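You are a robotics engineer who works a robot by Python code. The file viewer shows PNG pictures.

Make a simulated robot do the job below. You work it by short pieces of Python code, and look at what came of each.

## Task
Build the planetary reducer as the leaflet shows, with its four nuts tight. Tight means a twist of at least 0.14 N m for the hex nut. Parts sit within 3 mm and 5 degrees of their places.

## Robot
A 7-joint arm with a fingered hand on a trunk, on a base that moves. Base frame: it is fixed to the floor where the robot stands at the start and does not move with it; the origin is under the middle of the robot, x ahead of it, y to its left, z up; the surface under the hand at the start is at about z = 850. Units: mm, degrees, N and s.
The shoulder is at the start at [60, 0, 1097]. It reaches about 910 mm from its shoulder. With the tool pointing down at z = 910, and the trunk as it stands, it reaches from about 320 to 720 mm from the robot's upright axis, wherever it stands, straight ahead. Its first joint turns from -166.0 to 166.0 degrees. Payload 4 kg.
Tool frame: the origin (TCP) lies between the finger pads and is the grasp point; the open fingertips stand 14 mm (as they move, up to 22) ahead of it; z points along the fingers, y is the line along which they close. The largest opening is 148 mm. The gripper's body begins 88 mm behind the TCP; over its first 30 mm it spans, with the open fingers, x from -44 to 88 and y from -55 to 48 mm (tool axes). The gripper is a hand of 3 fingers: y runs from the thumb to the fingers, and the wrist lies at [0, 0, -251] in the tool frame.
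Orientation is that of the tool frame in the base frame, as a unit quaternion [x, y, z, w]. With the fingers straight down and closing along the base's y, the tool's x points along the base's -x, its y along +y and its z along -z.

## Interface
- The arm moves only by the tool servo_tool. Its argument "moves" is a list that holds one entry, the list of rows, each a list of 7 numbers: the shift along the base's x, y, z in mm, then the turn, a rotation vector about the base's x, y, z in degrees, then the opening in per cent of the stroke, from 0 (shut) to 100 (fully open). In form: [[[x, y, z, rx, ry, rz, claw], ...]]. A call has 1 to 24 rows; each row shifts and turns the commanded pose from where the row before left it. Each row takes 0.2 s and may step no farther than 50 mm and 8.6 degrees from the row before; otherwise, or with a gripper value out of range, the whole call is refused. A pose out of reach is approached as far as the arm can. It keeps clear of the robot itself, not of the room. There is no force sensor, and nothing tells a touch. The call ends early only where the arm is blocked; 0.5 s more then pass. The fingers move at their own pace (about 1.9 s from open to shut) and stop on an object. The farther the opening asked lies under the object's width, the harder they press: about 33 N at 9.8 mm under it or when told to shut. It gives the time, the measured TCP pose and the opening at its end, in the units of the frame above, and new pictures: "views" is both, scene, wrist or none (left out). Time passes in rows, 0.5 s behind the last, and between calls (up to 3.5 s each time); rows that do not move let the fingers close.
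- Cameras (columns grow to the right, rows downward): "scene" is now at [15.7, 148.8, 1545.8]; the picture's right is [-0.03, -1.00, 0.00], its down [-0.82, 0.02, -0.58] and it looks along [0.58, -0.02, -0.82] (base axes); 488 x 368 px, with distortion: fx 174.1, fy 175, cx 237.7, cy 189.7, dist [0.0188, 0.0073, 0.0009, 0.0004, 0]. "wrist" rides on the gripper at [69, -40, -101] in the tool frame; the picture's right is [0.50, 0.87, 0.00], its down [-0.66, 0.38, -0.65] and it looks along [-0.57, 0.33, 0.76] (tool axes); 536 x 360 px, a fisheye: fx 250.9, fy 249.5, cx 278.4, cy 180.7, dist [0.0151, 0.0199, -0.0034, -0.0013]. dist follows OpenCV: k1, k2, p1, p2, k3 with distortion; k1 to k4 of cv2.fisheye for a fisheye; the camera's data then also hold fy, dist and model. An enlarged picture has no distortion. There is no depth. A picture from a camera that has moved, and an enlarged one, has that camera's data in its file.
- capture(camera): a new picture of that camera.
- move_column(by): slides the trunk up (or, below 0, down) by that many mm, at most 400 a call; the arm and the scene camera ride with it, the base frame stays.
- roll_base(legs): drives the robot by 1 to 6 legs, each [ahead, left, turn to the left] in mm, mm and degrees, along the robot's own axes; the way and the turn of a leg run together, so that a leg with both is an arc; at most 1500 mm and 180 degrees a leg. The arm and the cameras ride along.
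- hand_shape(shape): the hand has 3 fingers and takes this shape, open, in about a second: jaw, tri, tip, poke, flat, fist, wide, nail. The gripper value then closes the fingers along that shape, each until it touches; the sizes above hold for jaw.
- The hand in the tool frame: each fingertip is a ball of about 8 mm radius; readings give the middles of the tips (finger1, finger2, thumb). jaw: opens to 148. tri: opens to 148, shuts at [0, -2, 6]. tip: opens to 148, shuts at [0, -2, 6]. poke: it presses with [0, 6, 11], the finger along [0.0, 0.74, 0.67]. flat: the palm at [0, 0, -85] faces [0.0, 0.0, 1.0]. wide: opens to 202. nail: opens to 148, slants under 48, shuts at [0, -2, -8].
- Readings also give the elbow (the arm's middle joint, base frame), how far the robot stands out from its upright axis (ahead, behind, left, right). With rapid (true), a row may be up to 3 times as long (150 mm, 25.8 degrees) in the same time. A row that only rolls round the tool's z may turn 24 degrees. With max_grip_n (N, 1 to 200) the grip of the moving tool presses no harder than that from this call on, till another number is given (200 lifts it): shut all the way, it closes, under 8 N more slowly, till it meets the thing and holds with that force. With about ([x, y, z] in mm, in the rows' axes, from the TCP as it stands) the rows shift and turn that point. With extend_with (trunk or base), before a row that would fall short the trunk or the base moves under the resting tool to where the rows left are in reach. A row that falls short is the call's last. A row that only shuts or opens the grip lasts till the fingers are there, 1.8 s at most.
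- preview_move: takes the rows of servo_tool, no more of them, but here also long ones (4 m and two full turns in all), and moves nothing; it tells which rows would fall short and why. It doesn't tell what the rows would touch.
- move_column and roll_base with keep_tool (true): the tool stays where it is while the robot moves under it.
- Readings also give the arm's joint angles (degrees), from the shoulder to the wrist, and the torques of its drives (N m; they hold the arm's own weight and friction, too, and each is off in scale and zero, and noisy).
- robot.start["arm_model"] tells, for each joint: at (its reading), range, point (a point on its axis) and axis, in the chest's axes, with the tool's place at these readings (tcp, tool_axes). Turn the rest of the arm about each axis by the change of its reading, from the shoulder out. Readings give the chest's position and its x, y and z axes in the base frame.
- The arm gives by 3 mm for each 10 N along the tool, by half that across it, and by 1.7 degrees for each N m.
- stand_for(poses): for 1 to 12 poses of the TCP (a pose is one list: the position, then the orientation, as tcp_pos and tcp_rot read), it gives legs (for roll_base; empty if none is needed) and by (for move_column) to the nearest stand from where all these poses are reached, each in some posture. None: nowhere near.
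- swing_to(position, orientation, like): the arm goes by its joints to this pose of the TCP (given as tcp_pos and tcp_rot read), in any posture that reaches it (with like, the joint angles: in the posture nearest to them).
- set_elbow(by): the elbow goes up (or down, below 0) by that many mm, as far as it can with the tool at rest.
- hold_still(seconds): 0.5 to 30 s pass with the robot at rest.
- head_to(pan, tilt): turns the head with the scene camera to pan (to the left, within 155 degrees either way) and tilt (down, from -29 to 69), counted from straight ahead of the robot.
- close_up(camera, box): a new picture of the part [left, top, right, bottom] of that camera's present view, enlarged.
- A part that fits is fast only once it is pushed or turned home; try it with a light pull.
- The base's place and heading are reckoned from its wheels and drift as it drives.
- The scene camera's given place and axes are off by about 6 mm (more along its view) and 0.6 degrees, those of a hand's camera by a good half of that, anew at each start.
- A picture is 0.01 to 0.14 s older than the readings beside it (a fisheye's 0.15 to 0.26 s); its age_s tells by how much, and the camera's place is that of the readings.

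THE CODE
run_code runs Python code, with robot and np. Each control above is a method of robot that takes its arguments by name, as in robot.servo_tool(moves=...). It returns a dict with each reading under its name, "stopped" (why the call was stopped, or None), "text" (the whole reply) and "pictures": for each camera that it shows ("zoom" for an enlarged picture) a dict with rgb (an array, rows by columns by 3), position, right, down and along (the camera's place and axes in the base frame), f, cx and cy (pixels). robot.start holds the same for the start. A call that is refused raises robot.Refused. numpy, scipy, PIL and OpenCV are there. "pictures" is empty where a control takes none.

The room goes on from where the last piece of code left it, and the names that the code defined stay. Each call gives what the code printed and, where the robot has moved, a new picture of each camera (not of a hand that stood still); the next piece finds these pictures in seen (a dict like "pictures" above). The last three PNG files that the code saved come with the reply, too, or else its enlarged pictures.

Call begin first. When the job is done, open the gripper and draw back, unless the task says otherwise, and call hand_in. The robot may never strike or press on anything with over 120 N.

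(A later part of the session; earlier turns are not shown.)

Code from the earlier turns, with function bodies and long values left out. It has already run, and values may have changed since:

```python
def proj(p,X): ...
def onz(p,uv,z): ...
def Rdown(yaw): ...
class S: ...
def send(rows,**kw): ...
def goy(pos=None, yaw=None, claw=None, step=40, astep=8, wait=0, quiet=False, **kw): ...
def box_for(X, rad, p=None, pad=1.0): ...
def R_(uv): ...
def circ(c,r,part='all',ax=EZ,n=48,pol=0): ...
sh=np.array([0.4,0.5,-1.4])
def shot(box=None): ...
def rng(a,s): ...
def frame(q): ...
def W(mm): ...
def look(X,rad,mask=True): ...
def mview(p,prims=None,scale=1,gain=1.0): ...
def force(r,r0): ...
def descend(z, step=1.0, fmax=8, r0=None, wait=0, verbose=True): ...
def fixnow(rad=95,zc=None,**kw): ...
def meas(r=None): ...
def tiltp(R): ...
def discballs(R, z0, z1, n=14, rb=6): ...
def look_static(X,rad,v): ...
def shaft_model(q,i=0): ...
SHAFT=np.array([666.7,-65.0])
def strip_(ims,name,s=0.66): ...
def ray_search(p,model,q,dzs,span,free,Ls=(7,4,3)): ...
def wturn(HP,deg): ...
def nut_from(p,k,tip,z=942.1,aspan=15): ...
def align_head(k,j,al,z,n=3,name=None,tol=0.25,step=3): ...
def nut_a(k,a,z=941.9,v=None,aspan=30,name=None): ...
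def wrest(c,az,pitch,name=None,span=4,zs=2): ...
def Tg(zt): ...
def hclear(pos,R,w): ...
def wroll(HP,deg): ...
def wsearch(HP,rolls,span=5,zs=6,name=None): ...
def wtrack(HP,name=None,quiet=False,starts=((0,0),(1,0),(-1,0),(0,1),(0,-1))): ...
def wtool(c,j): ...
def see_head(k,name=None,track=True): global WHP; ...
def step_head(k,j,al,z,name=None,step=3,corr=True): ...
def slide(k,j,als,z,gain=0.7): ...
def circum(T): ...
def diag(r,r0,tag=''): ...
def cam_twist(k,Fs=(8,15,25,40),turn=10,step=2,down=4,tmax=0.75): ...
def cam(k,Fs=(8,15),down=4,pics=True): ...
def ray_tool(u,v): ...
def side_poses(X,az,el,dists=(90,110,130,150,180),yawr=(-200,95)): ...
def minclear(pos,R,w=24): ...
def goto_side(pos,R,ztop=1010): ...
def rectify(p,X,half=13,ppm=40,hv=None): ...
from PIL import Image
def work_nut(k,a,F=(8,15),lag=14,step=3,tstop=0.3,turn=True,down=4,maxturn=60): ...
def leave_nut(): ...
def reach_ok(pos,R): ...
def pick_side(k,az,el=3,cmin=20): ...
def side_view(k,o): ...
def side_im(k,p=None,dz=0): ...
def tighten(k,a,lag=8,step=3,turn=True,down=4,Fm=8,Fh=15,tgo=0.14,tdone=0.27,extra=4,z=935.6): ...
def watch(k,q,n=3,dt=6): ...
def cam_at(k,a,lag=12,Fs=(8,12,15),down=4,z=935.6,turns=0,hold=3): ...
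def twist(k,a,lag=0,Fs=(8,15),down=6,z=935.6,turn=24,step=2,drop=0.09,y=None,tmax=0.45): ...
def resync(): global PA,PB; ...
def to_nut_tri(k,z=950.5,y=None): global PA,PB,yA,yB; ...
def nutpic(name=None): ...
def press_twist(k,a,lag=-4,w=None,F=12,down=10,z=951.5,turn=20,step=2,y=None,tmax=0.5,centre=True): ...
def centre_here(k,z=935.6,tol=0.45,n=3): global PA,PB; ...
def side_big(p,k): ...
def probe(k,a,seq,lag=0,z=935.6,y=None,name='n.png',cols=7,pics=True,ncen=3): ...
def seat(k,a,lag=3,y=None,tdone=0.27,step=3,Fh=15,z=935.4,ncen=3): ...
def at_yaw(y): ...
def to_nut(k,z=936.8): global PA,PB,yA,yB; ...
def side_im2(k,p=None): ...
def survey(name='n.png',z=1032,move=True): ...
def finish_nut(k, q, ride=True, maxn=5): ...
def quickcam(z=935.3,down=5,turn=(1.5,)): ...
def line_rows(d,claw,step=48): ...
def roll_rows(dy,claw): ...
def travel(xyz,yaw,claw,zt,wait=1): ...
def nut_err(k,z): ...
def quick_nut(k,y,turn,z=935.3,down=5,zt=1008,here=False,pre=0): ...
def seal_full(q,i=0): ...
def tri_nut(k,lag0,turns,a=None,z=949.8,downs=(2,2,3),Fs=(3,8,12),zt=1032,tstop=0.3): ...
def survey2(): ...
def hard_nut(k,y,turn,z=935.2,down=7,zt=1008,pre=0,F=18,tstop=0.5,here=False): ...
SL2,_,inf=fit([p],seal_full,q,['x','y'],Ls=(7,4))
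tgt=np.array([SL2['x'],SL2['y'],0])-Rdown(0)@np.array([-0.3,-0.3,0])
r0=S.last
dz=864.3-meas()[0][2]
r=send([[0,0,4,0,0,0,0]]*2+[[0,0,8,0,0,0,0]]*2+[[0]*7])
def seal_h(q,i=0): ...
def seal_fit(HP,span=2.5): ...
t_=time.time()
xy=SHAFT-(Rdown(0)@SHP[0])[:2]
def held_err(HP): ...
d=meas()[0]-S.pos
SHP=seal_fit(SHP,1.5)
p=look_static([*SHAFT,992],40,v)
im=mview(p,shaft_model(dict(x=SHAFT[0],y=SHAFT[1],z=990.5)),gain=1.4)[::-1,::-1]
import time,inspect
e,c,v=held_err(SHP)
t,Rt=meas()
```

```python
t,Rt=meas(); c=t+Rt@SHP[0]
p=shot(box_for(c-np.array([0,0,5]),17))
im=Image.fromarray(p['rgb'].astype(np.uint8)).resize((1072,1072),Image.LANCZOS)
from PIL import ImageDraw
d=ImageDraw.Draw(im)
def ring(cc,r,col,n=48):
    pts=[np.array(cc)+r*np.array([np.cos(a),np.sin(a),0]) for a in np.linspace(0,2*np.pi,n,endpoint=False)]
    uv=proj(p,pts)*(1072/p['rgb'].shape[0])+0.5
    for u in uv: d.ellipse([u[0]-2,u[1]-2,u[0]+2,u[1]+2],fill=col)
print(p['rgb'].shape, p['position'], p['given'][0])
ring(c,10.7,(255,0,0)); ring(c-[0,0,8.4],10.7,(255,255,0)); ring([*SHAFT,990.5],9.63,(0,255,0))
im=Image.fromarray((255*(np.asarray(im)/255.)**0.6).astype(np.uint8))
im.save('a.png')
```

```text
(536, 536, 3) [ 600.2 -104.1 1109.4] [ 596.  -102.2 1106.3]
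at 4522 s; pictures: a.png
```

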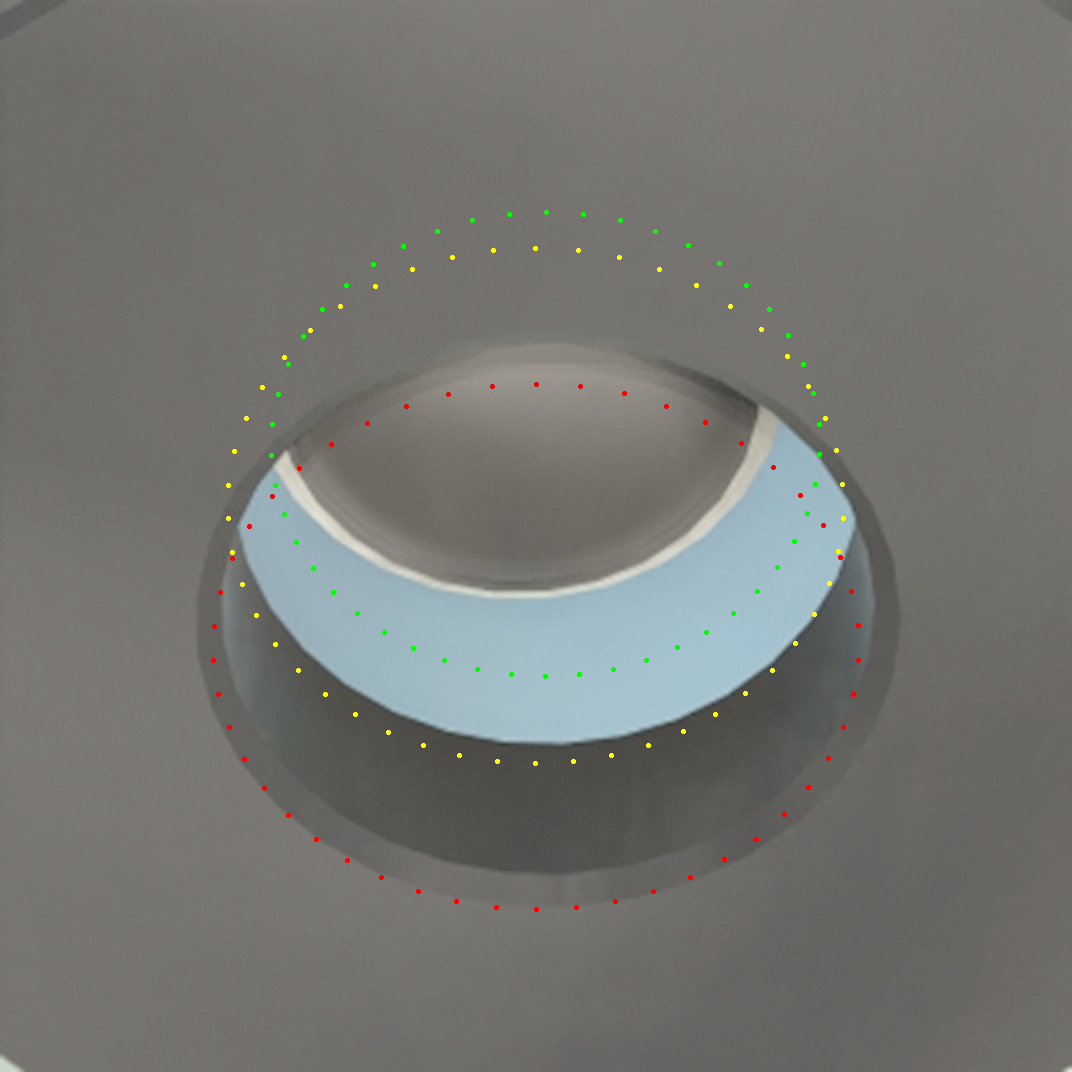

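```python
from scipy.optimize import least_squares
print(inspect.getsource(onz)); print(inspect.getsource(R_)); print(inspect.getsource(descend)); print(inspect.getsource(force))
def cfit(p,uvs,z,scale=2):
    P=np.array([onz(p,(np.array(u)-0.5)/scale,z) for u in uvs])[:,:2]
    s=least_squares(lambda q:np.linalg.norm(P-q[:2],axis=1)-q[2],[*P.mean(0),10]); return np.round(s.x,2),np.round(np.abs(s.fun).max(),2)
sh=[(272,462),(300,508),(350,555),(420,587),(520,599),(620,583),(700,541),(750,487),(779,425)]
bo=[(240,527),(262,590),(300,645),(350,688),(430,726),(550,744),(660,727),(740,692),(800,640),(840,575),(855,520)]
tp=[(222,600),(250,720),(330,810),(440,862),(550,873),(670,855),(770,805),(850,710),(875,600)]
for z in (988,989.5,990.5): print('shaft',z,cfit(p,sh,z))
for z in (993.1,994.1): print('bore',z,cfit(p,bo,z))
for z in (1000.5,1001.5): print('top',z,cfit(p,tp,z))
```

```text
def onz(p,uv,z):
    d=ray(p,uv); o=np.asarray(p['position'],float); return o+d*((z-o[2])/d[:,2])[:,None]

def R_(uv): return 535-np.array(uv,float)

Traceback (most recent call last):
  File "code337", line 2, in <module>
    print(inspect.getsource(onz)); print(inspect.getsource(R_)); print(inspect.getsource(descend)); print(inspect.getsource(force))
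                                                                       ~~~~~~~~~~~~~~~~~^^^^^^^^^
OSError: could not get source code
at 4522 s; pictures: none, as the robot has not moved
```

```python
def cfit(p,uvs,z,scale=2):
    P=onz(p,(np.array(uvs,float)-0.5)/scale,z)[:,:2]
    s=least_squares(lambda q:np.linalg.norm(P-q[:2],axis=1)-q[2],[*P.mean(0),10]); return np.round(s.x,2),np.round(np.abs(s.fun).max(),2)
sh=[(272,462),(300,508),(350,555),(420,587),(520,599),(620,583),(700,541),(750,487),(779,425)]
bo=[(240,527),(262,590),(300,645),(350,688),(430,726),(550,744),(660,727),(740,692),(800,640),(840,575),(855,520)]
tp=[(222,600),(250,720),(330,810),(440,862),(550,873),(670,855),(770,805),(850,710),(875,600)]
for z in (988,989.5,990.5): print('shaft',z,cfit(p,sh,z))
for z in (993.1,994.1): print('bore',z,cfit(p,bo,z))
for z in (1000.5,1001.5): print('top',z,cfit(p,tp,z))
```

```text
shaft 988 (array([665.9 , -66.64,   9.53]), np.float64(0.12))
shaft 989.5 (array([665.09, -67.11,   9.42]), np.float64(0.12))
shaft 990.5 (array([664.55, -67.42,   9.34]), np.float64(0.11))
bore 993.1 (array([666.7 , -64.94,  10.81]), np.float64(0.08))
bore 994.1 (array([666.12, -65.28,  10.71]), np.float64(0.08))
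top 1000.5 (array([666.74, -64.95,  10.87]), np.float64(0.11))
top 1001.5 (array([666.13, -65.31,  10.77]), np.float64(0.11))
at 4522 s; pictures: none, as the robot has not moved
```

```python
import inspect
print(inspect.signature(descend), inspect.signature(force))
goy(S.pos+np.array([-1.0,-2.0,0]),wait=1,quiet=True)
goy(S.pos+np.array([0,0,-1.5]),wait=1,quiet=True)
def bore_view(name='a.png'):
    t,Rt=meas(); c=t+Rt@SHP[0]
    p=shot(box_for(c-np.array([0,0,5]),17))
    im=Image.fromarray(p['rgb'].astype(np.uint8)).resize((1072,1072),Image.LANCZOS)
    Image.fromarray((255*(np.asarray(im)/255.)**0.6).astype(np.uint8)).save(name); print(t,c); return p
p=bore_view()
```

```text
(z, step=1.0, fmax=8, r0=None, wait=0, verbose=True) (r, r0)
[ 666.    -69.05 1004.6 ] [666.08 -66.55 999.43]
at 4523 s; pictures: scene, wrist, a.png
```

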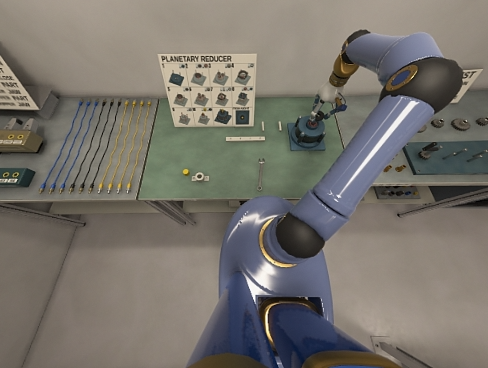

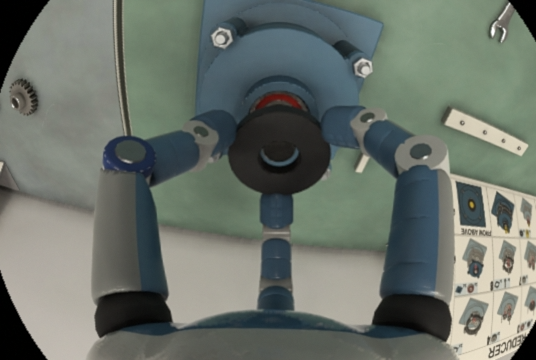

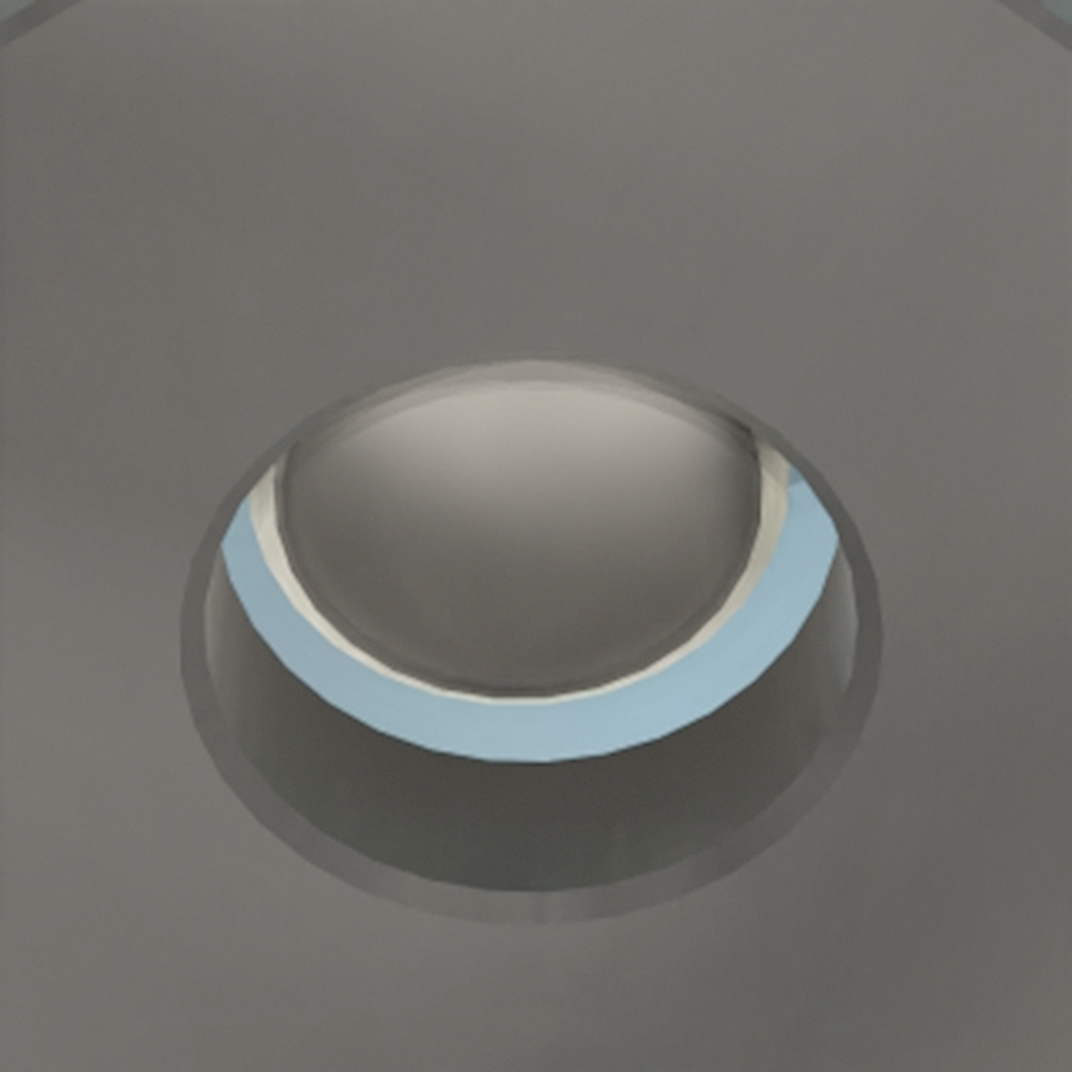

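```python
r0=goy(S.pos+np.array([0.15,-0.26,0]),wait=1,quiet=True)
for z in (1001,997):
    r=goy([S.pos[0],S.pos[1],z],step=2,wait=1,quiet=True); print(z,meas()[0],np.round(force(r,r0),1))
p=bore_view()
```

```text
1001 [ 666.3   -68.95 1000.9 ] [-0.2 -0.2  1.7]
997 [665.9  -68.85 999.6 ] [ 1.5 -0.   5. ]
[665.9  -68.85 999.6 ] [666.   -66.35 994.43]
at 4526 s; pictures: scene, wrist, a.png
```

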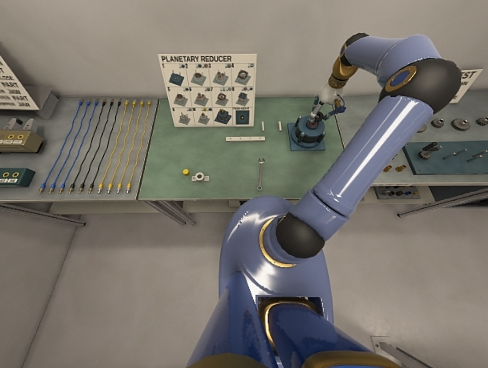

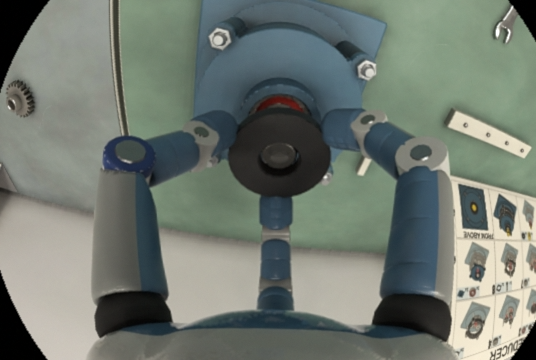

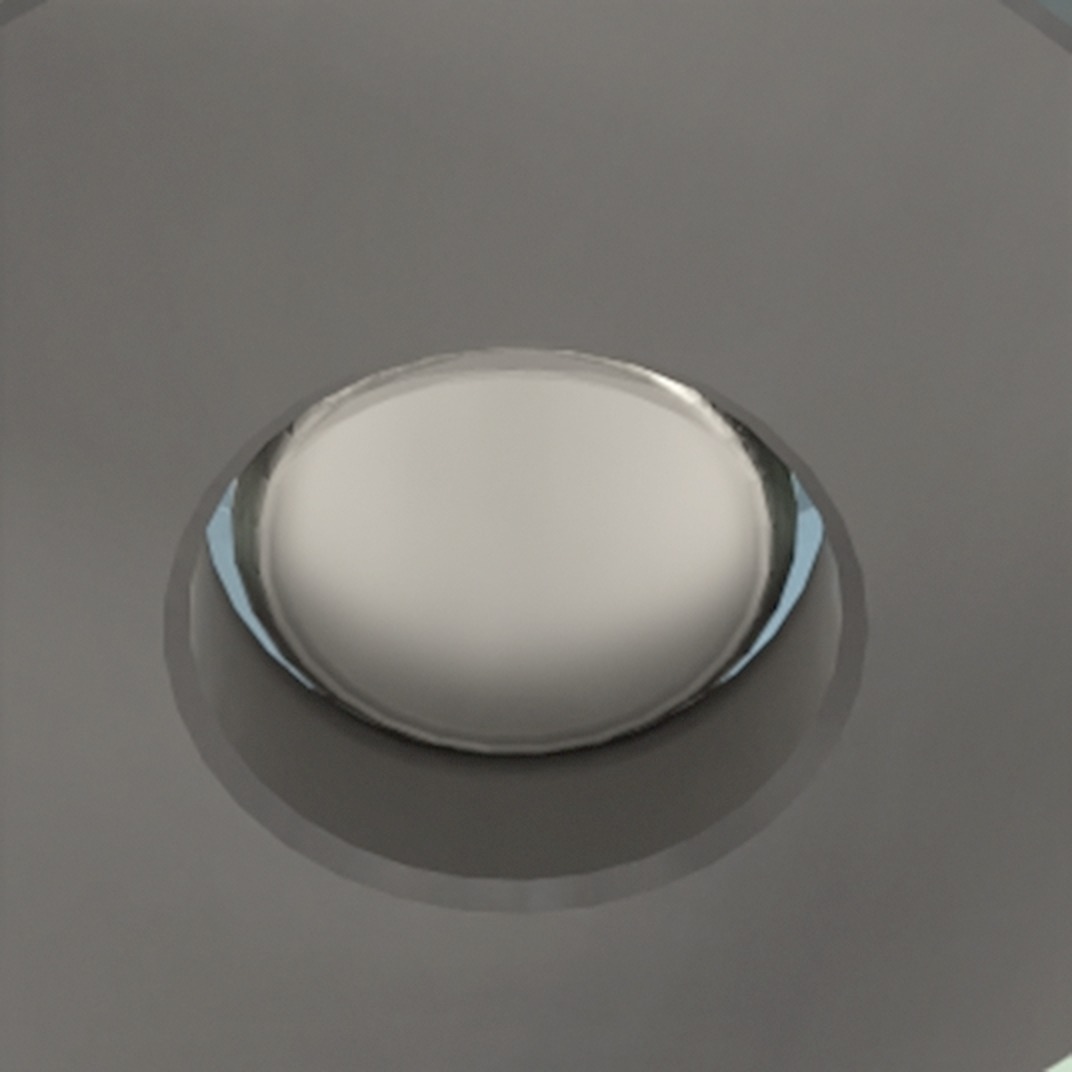

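```python
sh=[(232,490),(237,570),(265,635),(320,693),(720,685),(770,615),(796,540),(795,480)]
bo=[(207,530),(225,590),(262,648),(320,693),(720,685),(775,630),(808,575),(823,525)]
tp=[(190,600),(215,720),(290,810),(400,865),(520,880),(640,860),(740,810),(820,710),(842,600)]
st=[(258,540),(280,640),(360,715),(520,755),(670,712),(750,635),(772,540),(740,440),(290,440)]
for z in (989.5,): print('shaft',z,cfit(p,sh,z))
print('shaft top',cfit(p,st,990.5))
for z in (986,988,990): print('bore',z,cfit(p,bo,z))
for z in (993.5,995.5,997.5): print('top',z,cfit(p,tp,z))
print(S.last['opening'] if 'opening' in S.last else S.last.keys())
t,Rt=meas(); c=t+Rt@SHP[0]
p2=shot(box_for(c-np.array([0,0,5]),45)); Image.fromarray((255*(p2['rgb']/255.)**0.6).astype(np.uint8)).resize((1072,1072),Image.LANCZOS).save('b.png')
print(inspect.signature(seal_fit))
```

```text
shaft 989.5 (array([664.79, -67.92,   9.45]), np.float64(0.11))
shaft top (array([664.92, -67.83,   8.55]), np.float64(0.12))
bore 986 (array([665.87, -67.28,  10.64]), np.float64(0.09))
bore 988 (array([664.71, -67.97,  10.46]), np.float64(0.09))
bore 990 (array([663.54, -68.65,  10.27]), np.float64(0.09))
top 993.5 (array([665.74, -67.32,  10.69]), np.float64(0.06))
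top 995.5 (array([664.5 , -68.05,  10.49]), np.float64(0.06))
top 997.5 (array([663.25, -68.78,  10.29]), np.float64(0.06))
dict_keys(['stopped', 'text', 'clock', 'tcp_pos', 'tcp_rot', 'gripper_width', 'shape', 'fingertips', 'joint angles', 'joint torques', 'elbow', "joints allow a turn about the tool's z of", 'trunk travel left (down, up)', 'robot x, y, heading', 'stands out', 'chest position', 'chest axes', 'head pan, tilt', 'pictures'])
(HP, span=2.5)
at 4526 s; pictures: b.png
```

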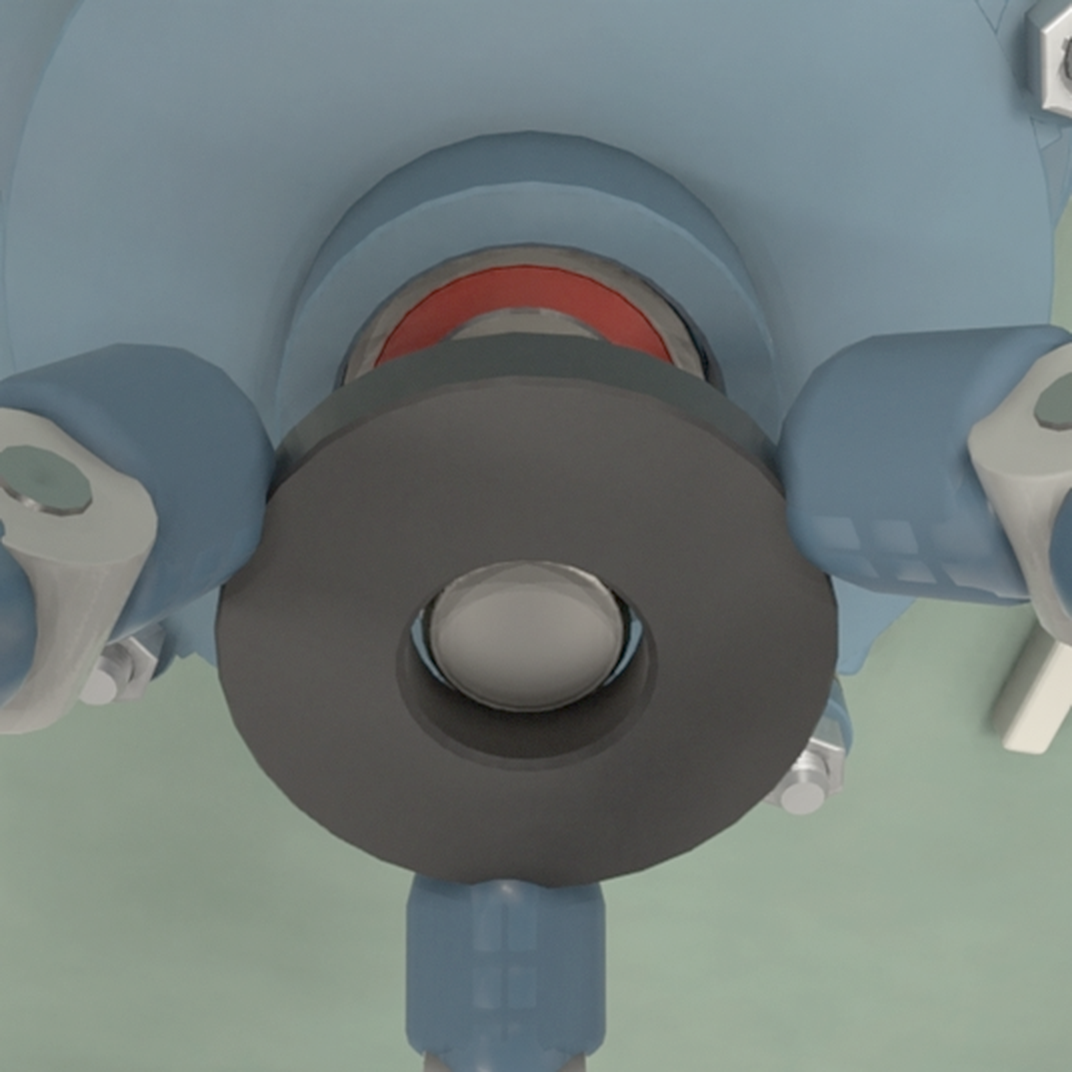

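```python
t0=time.time()
r=send([[0,0,0,0,0,0,0]],max_grip_n=14); print(r['gripper_width'],meas()[0],np.round(force(r,r0),1))
r=send([[0,0,-0.7,0,0,-4,0],[0,0,-0.7,0,0,-4,0],[0,0,-0.6,0,0,4,0],[0,0,0,0,0,4,0]]); print(r['gripper_width'],S.pos,meas()[0],np.round(force(r,r0),1))
p=bore_view(); print(time.time()-t0)
```

```text
48.5 [666.   -68.85 999.3 ] [1.8 0.1 4.4]
48.5 [665.75 -69.81 995.  ] [665.8  -68.95 995.5 ] [1.4 0.1 1.5]
[665.8  -68.95 995.5 ] [665.91 -66.45 990.33]
13.994727849960327
at 4528 s; pictures: scene, wrist, a.png
```

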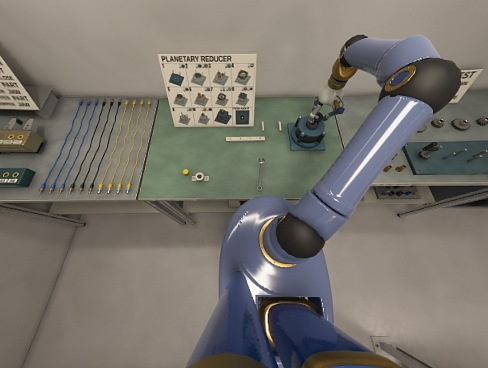

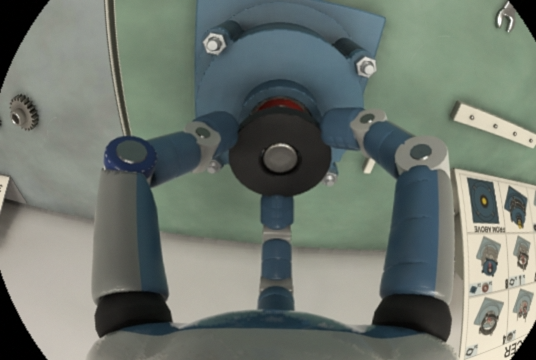

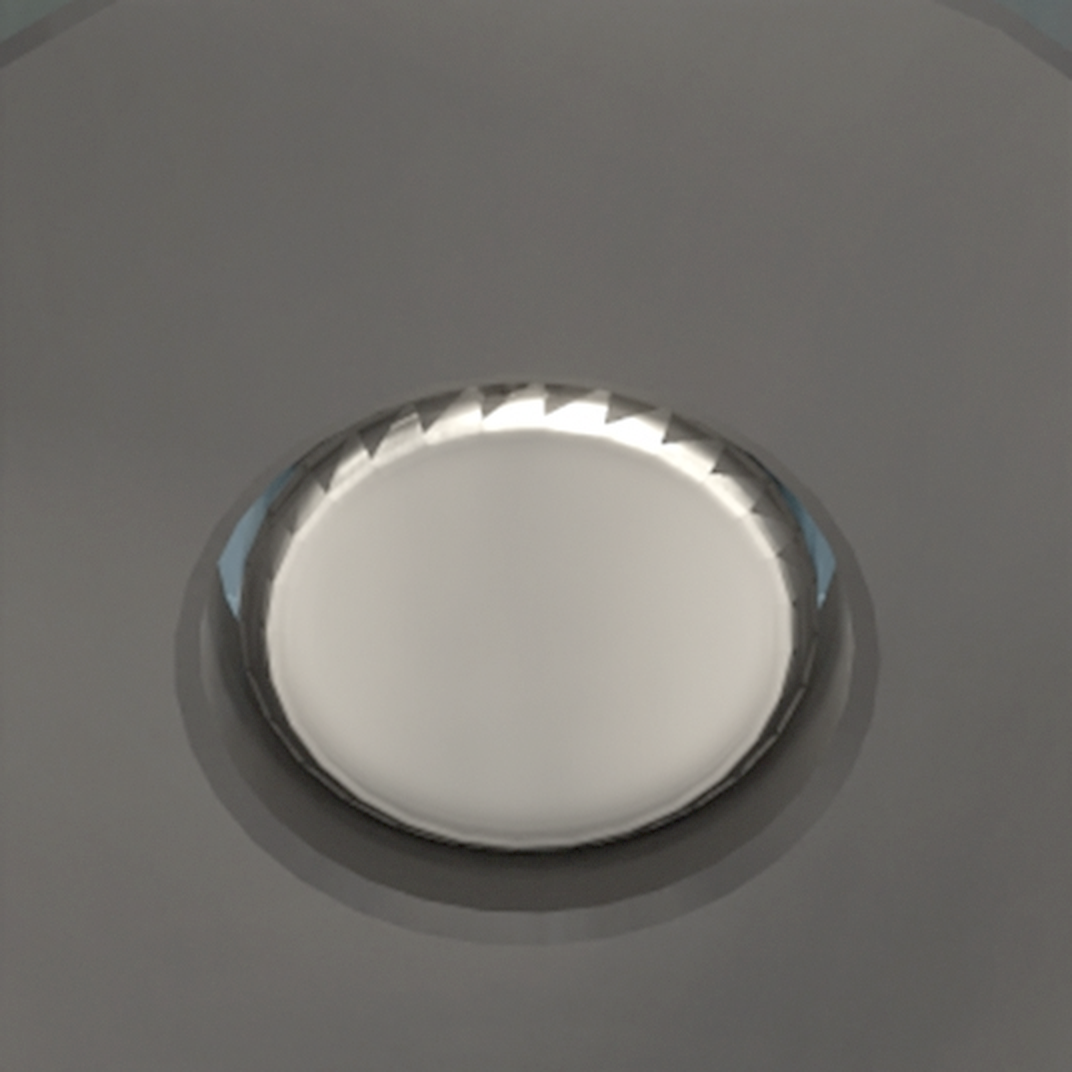

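```python
t0=time.time()
for dz,n in ((-8,3),(-10,3),(-9,3)):
    r=send([[0,0,dz/n,0,0,a,0] for a in (-3,0,3)]); F=force(r,r0); print(r['gripper_width'],S.pos,meas()[0],np.round(F,1))
    if meas()[0][2]-S.pos[2]>2.5: break
t,Rt=meas(); c=t+Rt@SHP[0]
p2=shot(box_for(c-np.array([0,0,5]),45)); Image.fromarray((255*(p2['rgb']/255.)**0.6).astype(np.uint8)).resize((804,804),Image.LANCZOS).save('b.png')
print(time.time()-t0)
```

```text
48.5 [665.75 -69.81 987.  ] [666.9  -68.55 987.8 ] [0.4 0.2 1.1]
48.4 [665.75 -69.81 977.  ] [665.5  -68.25 977.4 ] [ 1.7 -0.1  1. ]
48.4 [665.75 -69.81 968.  ] [665.5  -68.55 968.4 ] [2.8 0.2 1.6]
27.331440925598145
at 4531 s; pictures: scene, wrist, b.png
```

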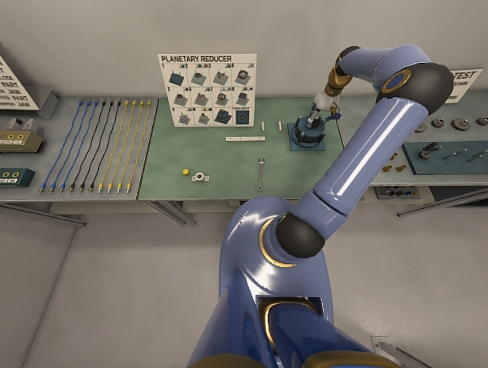

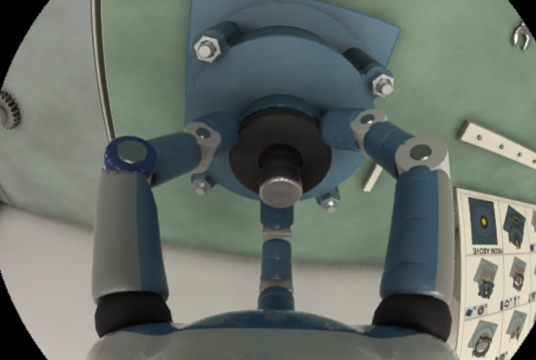

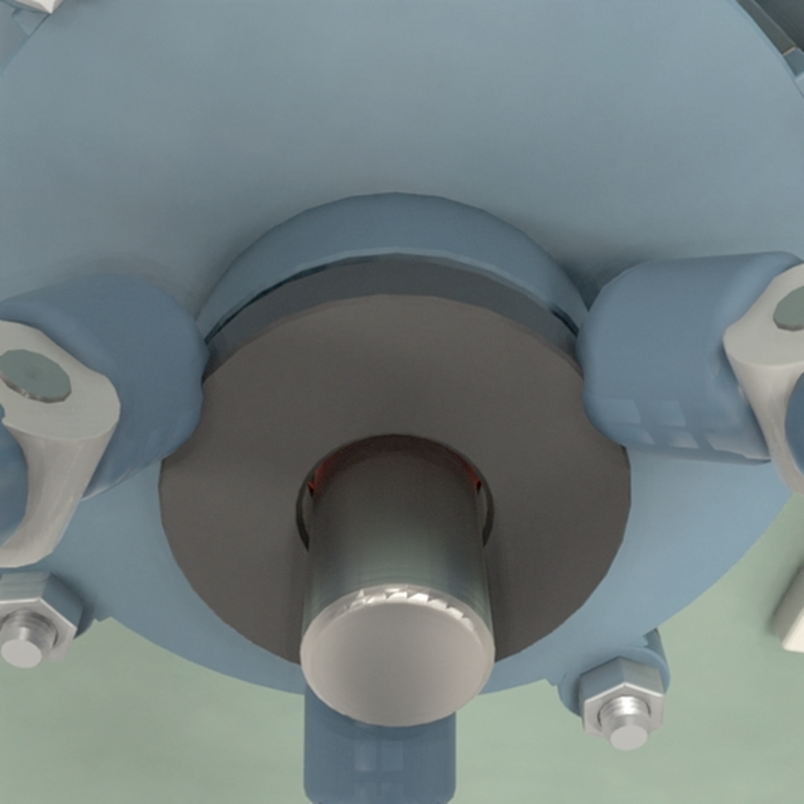

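```python
t0=time.time()
for dz in (-3,-2,-1.5):
    r=send([[0,0,dz,0,0,0,0]]); F=force(r,r0); print(r['gripper_width'],S.pos,meas()[0],np.round(F,1))
    if meas()[0][2]-S.pos[2]>1.8: break
t,Rt=meas(); c=t+Rt@SHP[0]
p2=shot(box_for(c-np.array([0,0,5]),45)); Image.fromarray((255*(p2['rgb']/255.)**0.6).astype(np.uint8)).resize((804,804),Image.LANCZOS).save('b.png')
print(time.time()-t0)
```

```text
45.4 [665.75 -69.81 965.  ] [666.   -68.85 965.6 ] [1.5 0.2 2.3]
44.5 [665.75 -69.81 963.  ] [664.5  -70.45 966.6 ] [ 1.5 -1.   9.7]
20.442620277404785
at 4532 s; pictures: scene, wrist, b.png
```

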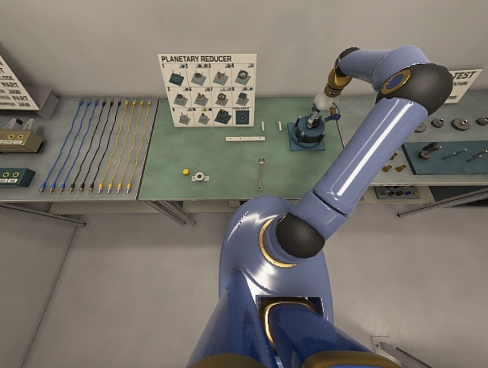

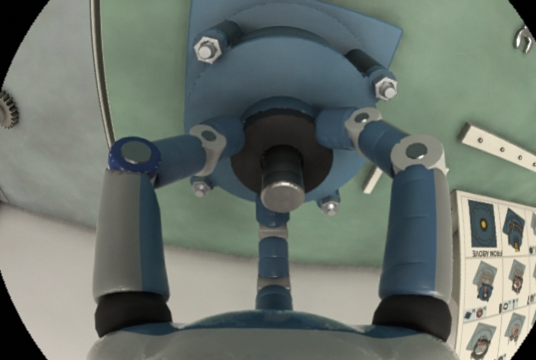

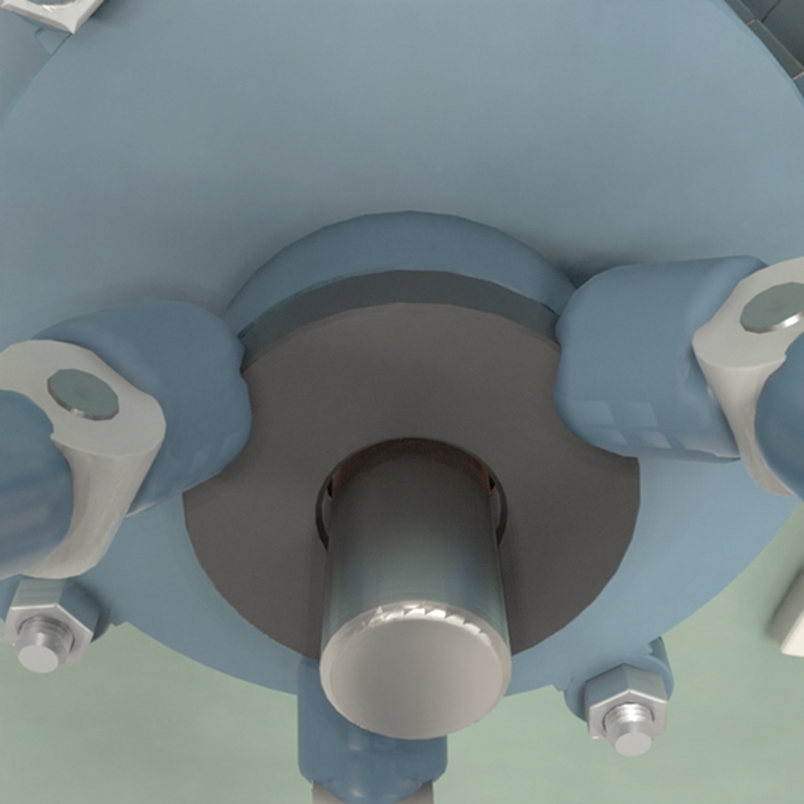

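```python
t0=time.time()
r=send([[0,0,3,0,0,0,W(60)],[0,0,3,0,0,0,W(68)],[0,0,0,0,0,0,W(68)],[0,0,25,0,0,0,W(68)],[0,0,45,0,0,0,W(68)]]); S.heldballs=None
print(meas()[0],S.pos)
p2=shot(box_for([*SHAFT,955],75)); Image.fromarray((255*(p2['rgb']/255.)**0.6).astype(np.uint8)).resize((1072,1072),Image.LANCZOS).save('b.png')
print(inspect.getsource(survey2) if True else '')
print(time.time()-t0, S.last['robot x, y, heading'], S.off)
```

```text
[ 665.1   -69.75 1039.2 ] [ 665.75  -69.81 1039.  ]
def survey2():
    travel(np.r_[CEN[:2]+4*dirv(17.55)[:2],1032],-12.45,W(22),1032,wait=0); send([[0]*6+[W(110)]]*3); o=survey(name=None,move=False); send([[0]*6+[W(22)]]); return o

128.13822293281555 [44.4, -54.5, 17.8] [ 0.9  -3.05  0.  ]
at 4537 s; pictures: scene, wrist, b.png
```

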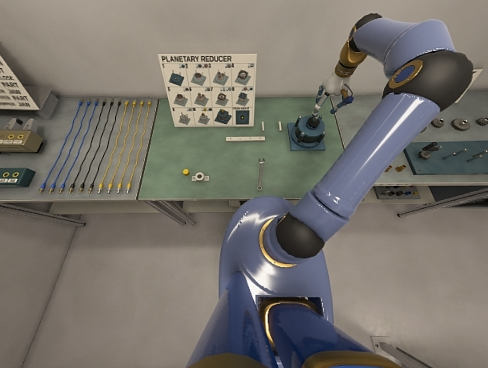

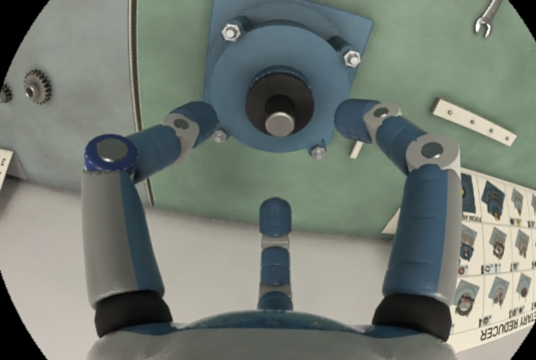

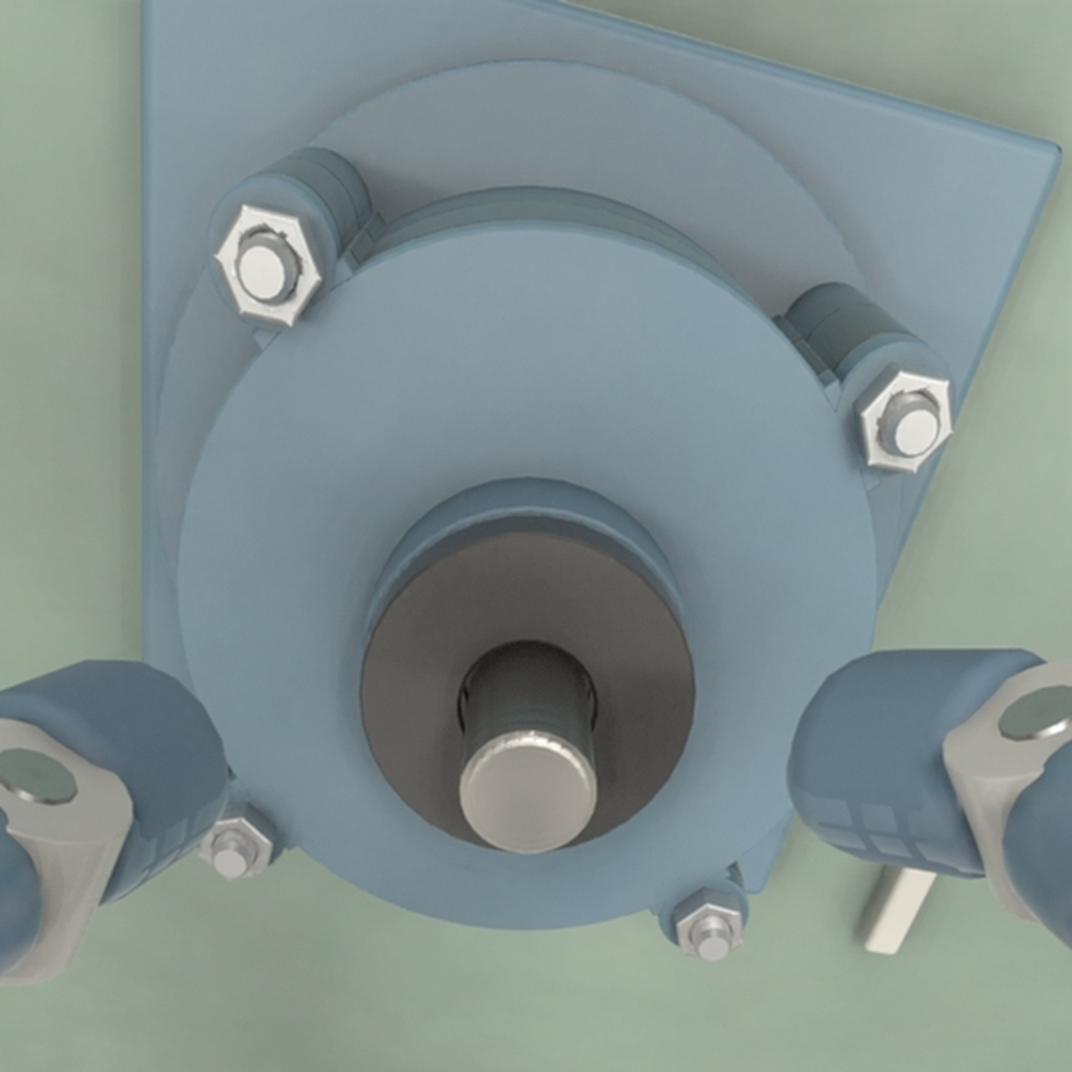

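```python
t0=time.time()
travel([480,250,1039],30,W(50),1039,wait=0); print(time.time()-t0)
travel([293,440,935],45,W(50),1039,wait=1); print(meas()[0],time.time()-t0)
pa=shot(box_for([293,440,862],40)); Image.fromarray(pa['rgb'].astype(np.uint8)).resize((1072,1072),Image.LANCZOS).save('b.png')
```

```text
4.469398498535156
[292.3  440.75 935.4 ] 9.23821496963501
at 4542 s; pictures: scene, wrist, b.png
```

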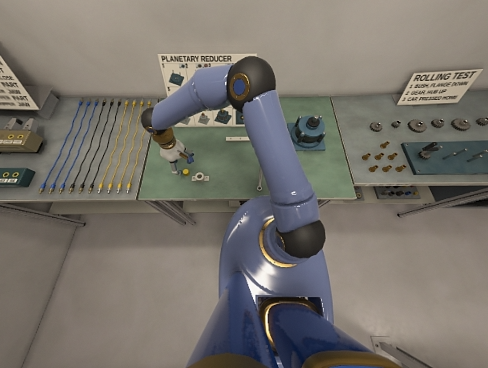

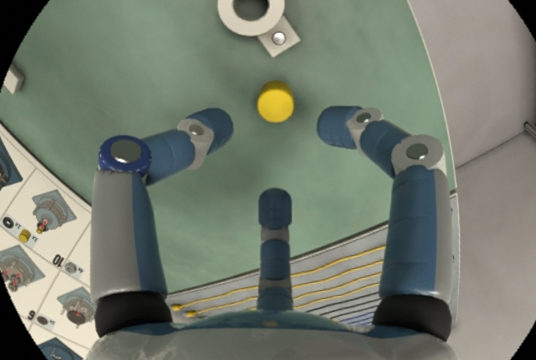

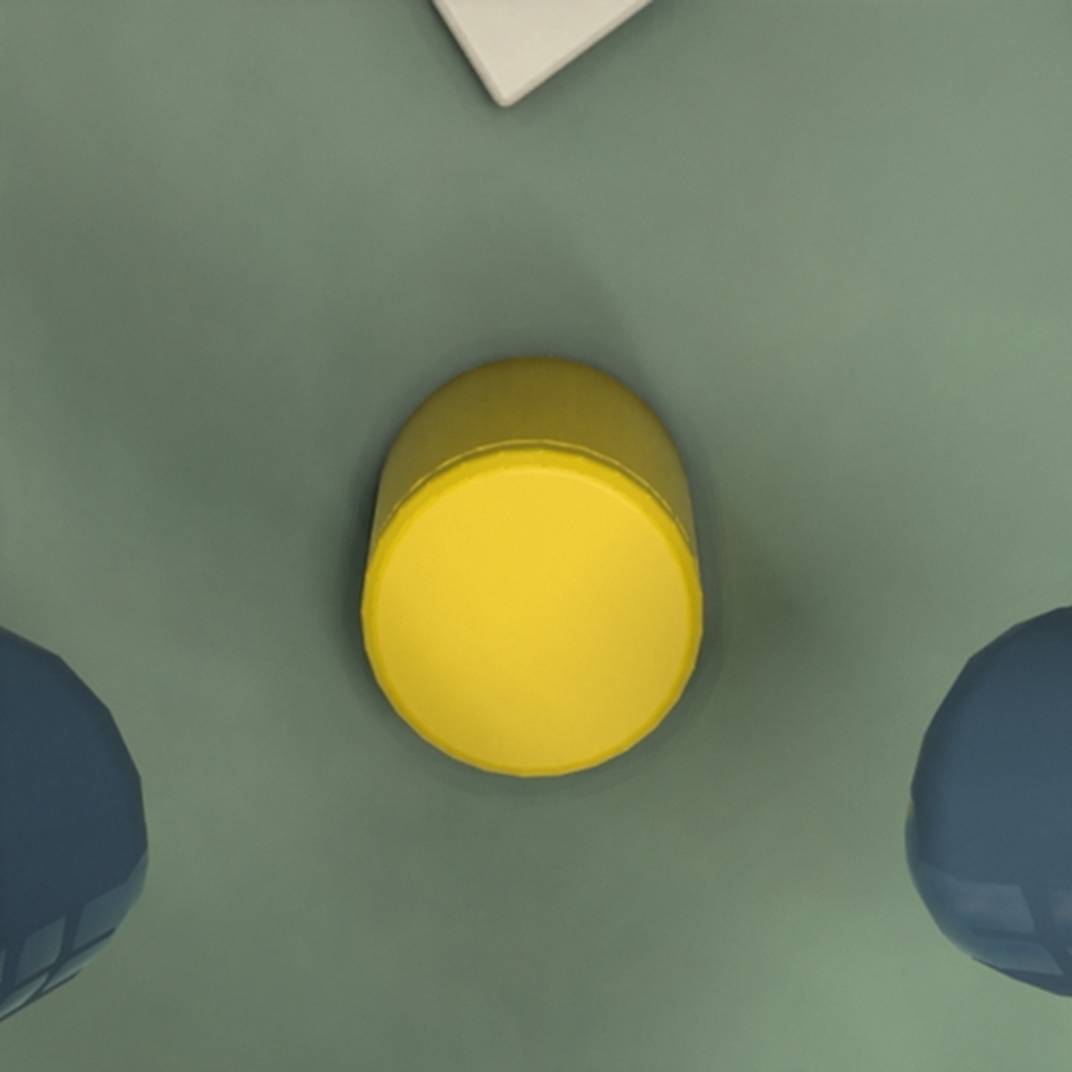

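```python
bt=[(384,470),(410,415),(460,376),(535,356),(610,376),(660,415),(686,470)]
ou=[(362,610),(385,690),(440,750),(535,777),(630,750),(680,690),(703,610),(400,500),(533,448),(665,503)]
print(cfit(pa,bt,850.4))
for z in (868,871,874,877): print(z,cfit(pa,ou,z))
print(S.last['fingertips'],S.last['tcp_pos'],S.last['gripper_width'])
```

```text
(array([292.34, 436.45,  13.25]), np.float64(0.12))
868 (array([292.76, 437.54,  13.48]), np.float64(0.26))
871 (array([292.39, 436.3 ,  13.25]), np.float64(0.25))
874 (array([292.02, 435.06,  13.01]), np.float64(0.25))
877 (array([291.66, 433.82,  12.77]), np.float64(0.24))
[[29.1, 16.0, 6.5], [-29.0, 16.1, 5.6], [-0.4, -32.7, 5.9]] [291.4, 443.8, 935.4] 50.0
(p, model, q, dzs, span, free, Ls=(7, 4, 3))
at 4542 s; pictures: none, as the robot has not moved
```

```python
t0=time.time()
CAP=np.array([292.35,436.4])
tgt=np.r_[CAP,0]-S.R@np.array([0,0.5,0]); 
goy([tgt[0],tgt[1],895],claw=W(40),wait=1,quiet=True)
e=tgt[:2]-meas()[0][:2]; print(e)
goy([S.pos[0]+e[0],S.pos[1]+e[1],868.5],claw=W(40),step=14,wait=1,quiet=True); print(meas()[0])
r=send([[0,0,0,0,0,0,0]]*3,max_grip_n=6); print(r['gripper_width'],r['fingertips'])
r=send([[0,0,0,0,0,0,0]]*2,max_grip_n=6); print(r['gripper_width'],r['fingertips'])
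tg,Rg=meas(); print(tg)
pb=shot(box_for([*CAP,862],30)); Image.fromarray(pb['rgb'].astype(np.uint8)).resize((1072,1072),Image.LANCZOS).save('b.png')
print(time.time()-t0)
```

```text
[ 0.1  -1.21]
[293.3  435.25 868.1 ]
21.9 [[16.9, 10.0, 6.0], [-18.0, 10.1, 6.1], [0.4, -16.3, 5.6]]
21.2 [[17.0, 10.2, 5.5], [-18.0, 10.1, 6.1], [0.3, -16.4, 6.0]]
[293.1  435.25 868.2 ]
11.869989395141602
at 4547 s; pictures: scene, wrist, b.png
```

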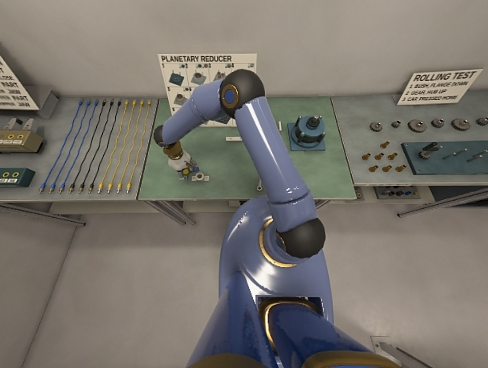

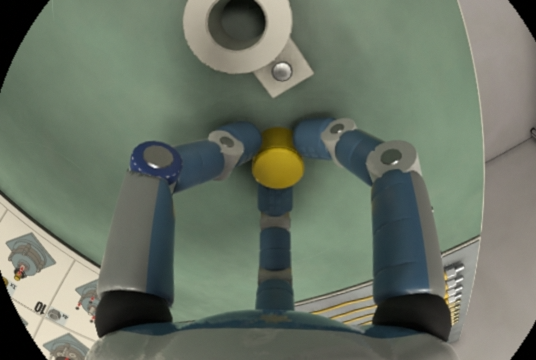

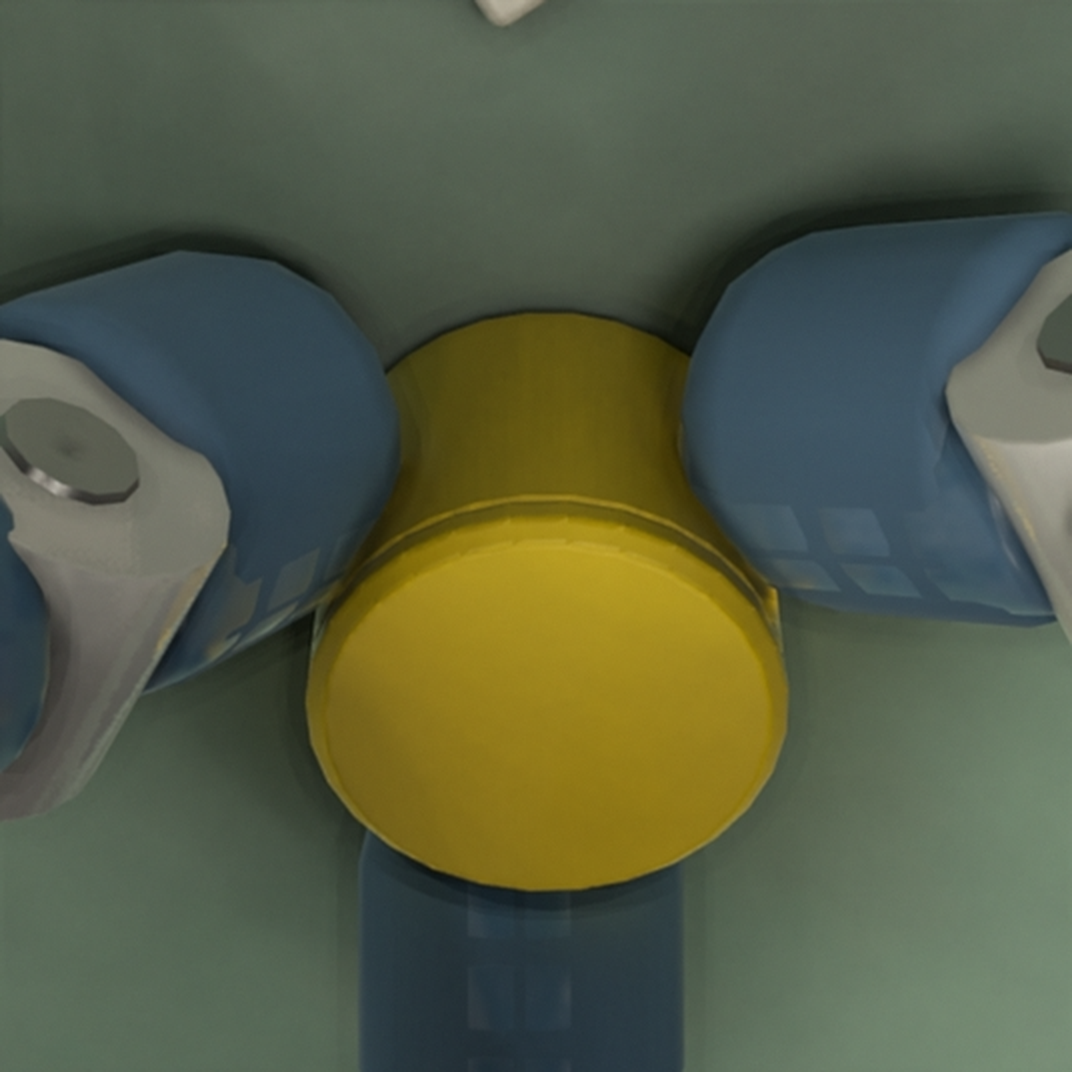

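```python
t0=time.time()
bt=[(388,373),(430,340),(490,318),(545,311),(600,318),(650,333),(690,356)]
ou=[(307,700),(330,785),(385,848),(470,882),(548,891),(630,878),(710,838),(765,775),(789,700),(380,572),(450,533),(548,517),(650,535),(720,575)]
cb=cfit(pb,bt,850.4); print(cb)
for z in (869,871,873): print(z,cfit(pb,ou,z))
print(S.pos,pb['cmd'][0],pb['meas'][0])
r=send([[0,0,8,0,0,0,0]]*2+[[0,0,30,0,0,0,0]],max_grip_n=10); print(r['gripper_width'])
travel([480,250,1035],22,0,1035,wait=0)
travel([666,-68,1030],0,0,1035,wait=2); print(meas()[0],S.last['gripper_width'])
pc_=shot(box_for(meas()[0]-np.array([0,0,12]),30)); Image.fromarray(pc_['rgb'].astype(np.uint8)).resize((1072,1072),Image.LANCZOS).save('b.png')
print(time.time()-t0)
```

```text
(array([291.96, 437.27,  13.33]), np.float64(0.08))
869 (array([292.63, 439.22,  13.39]), np.float64(0.31))
871 (array([292.22, 437.71,  13.13]), np.float64(0.31))
873 (array([291.81, 436.21,  12.86]), np.float64(0.3))
[292.8  434.84 868.5 ] [292.8  434.84 868.5 ] [293.1  435.25 868.2 ]
22.1
[ 666.2   -66.55 1028.  ] 21.6
16.93243145942688
at 4553 s; pictures: scene, wrist, b.png
```

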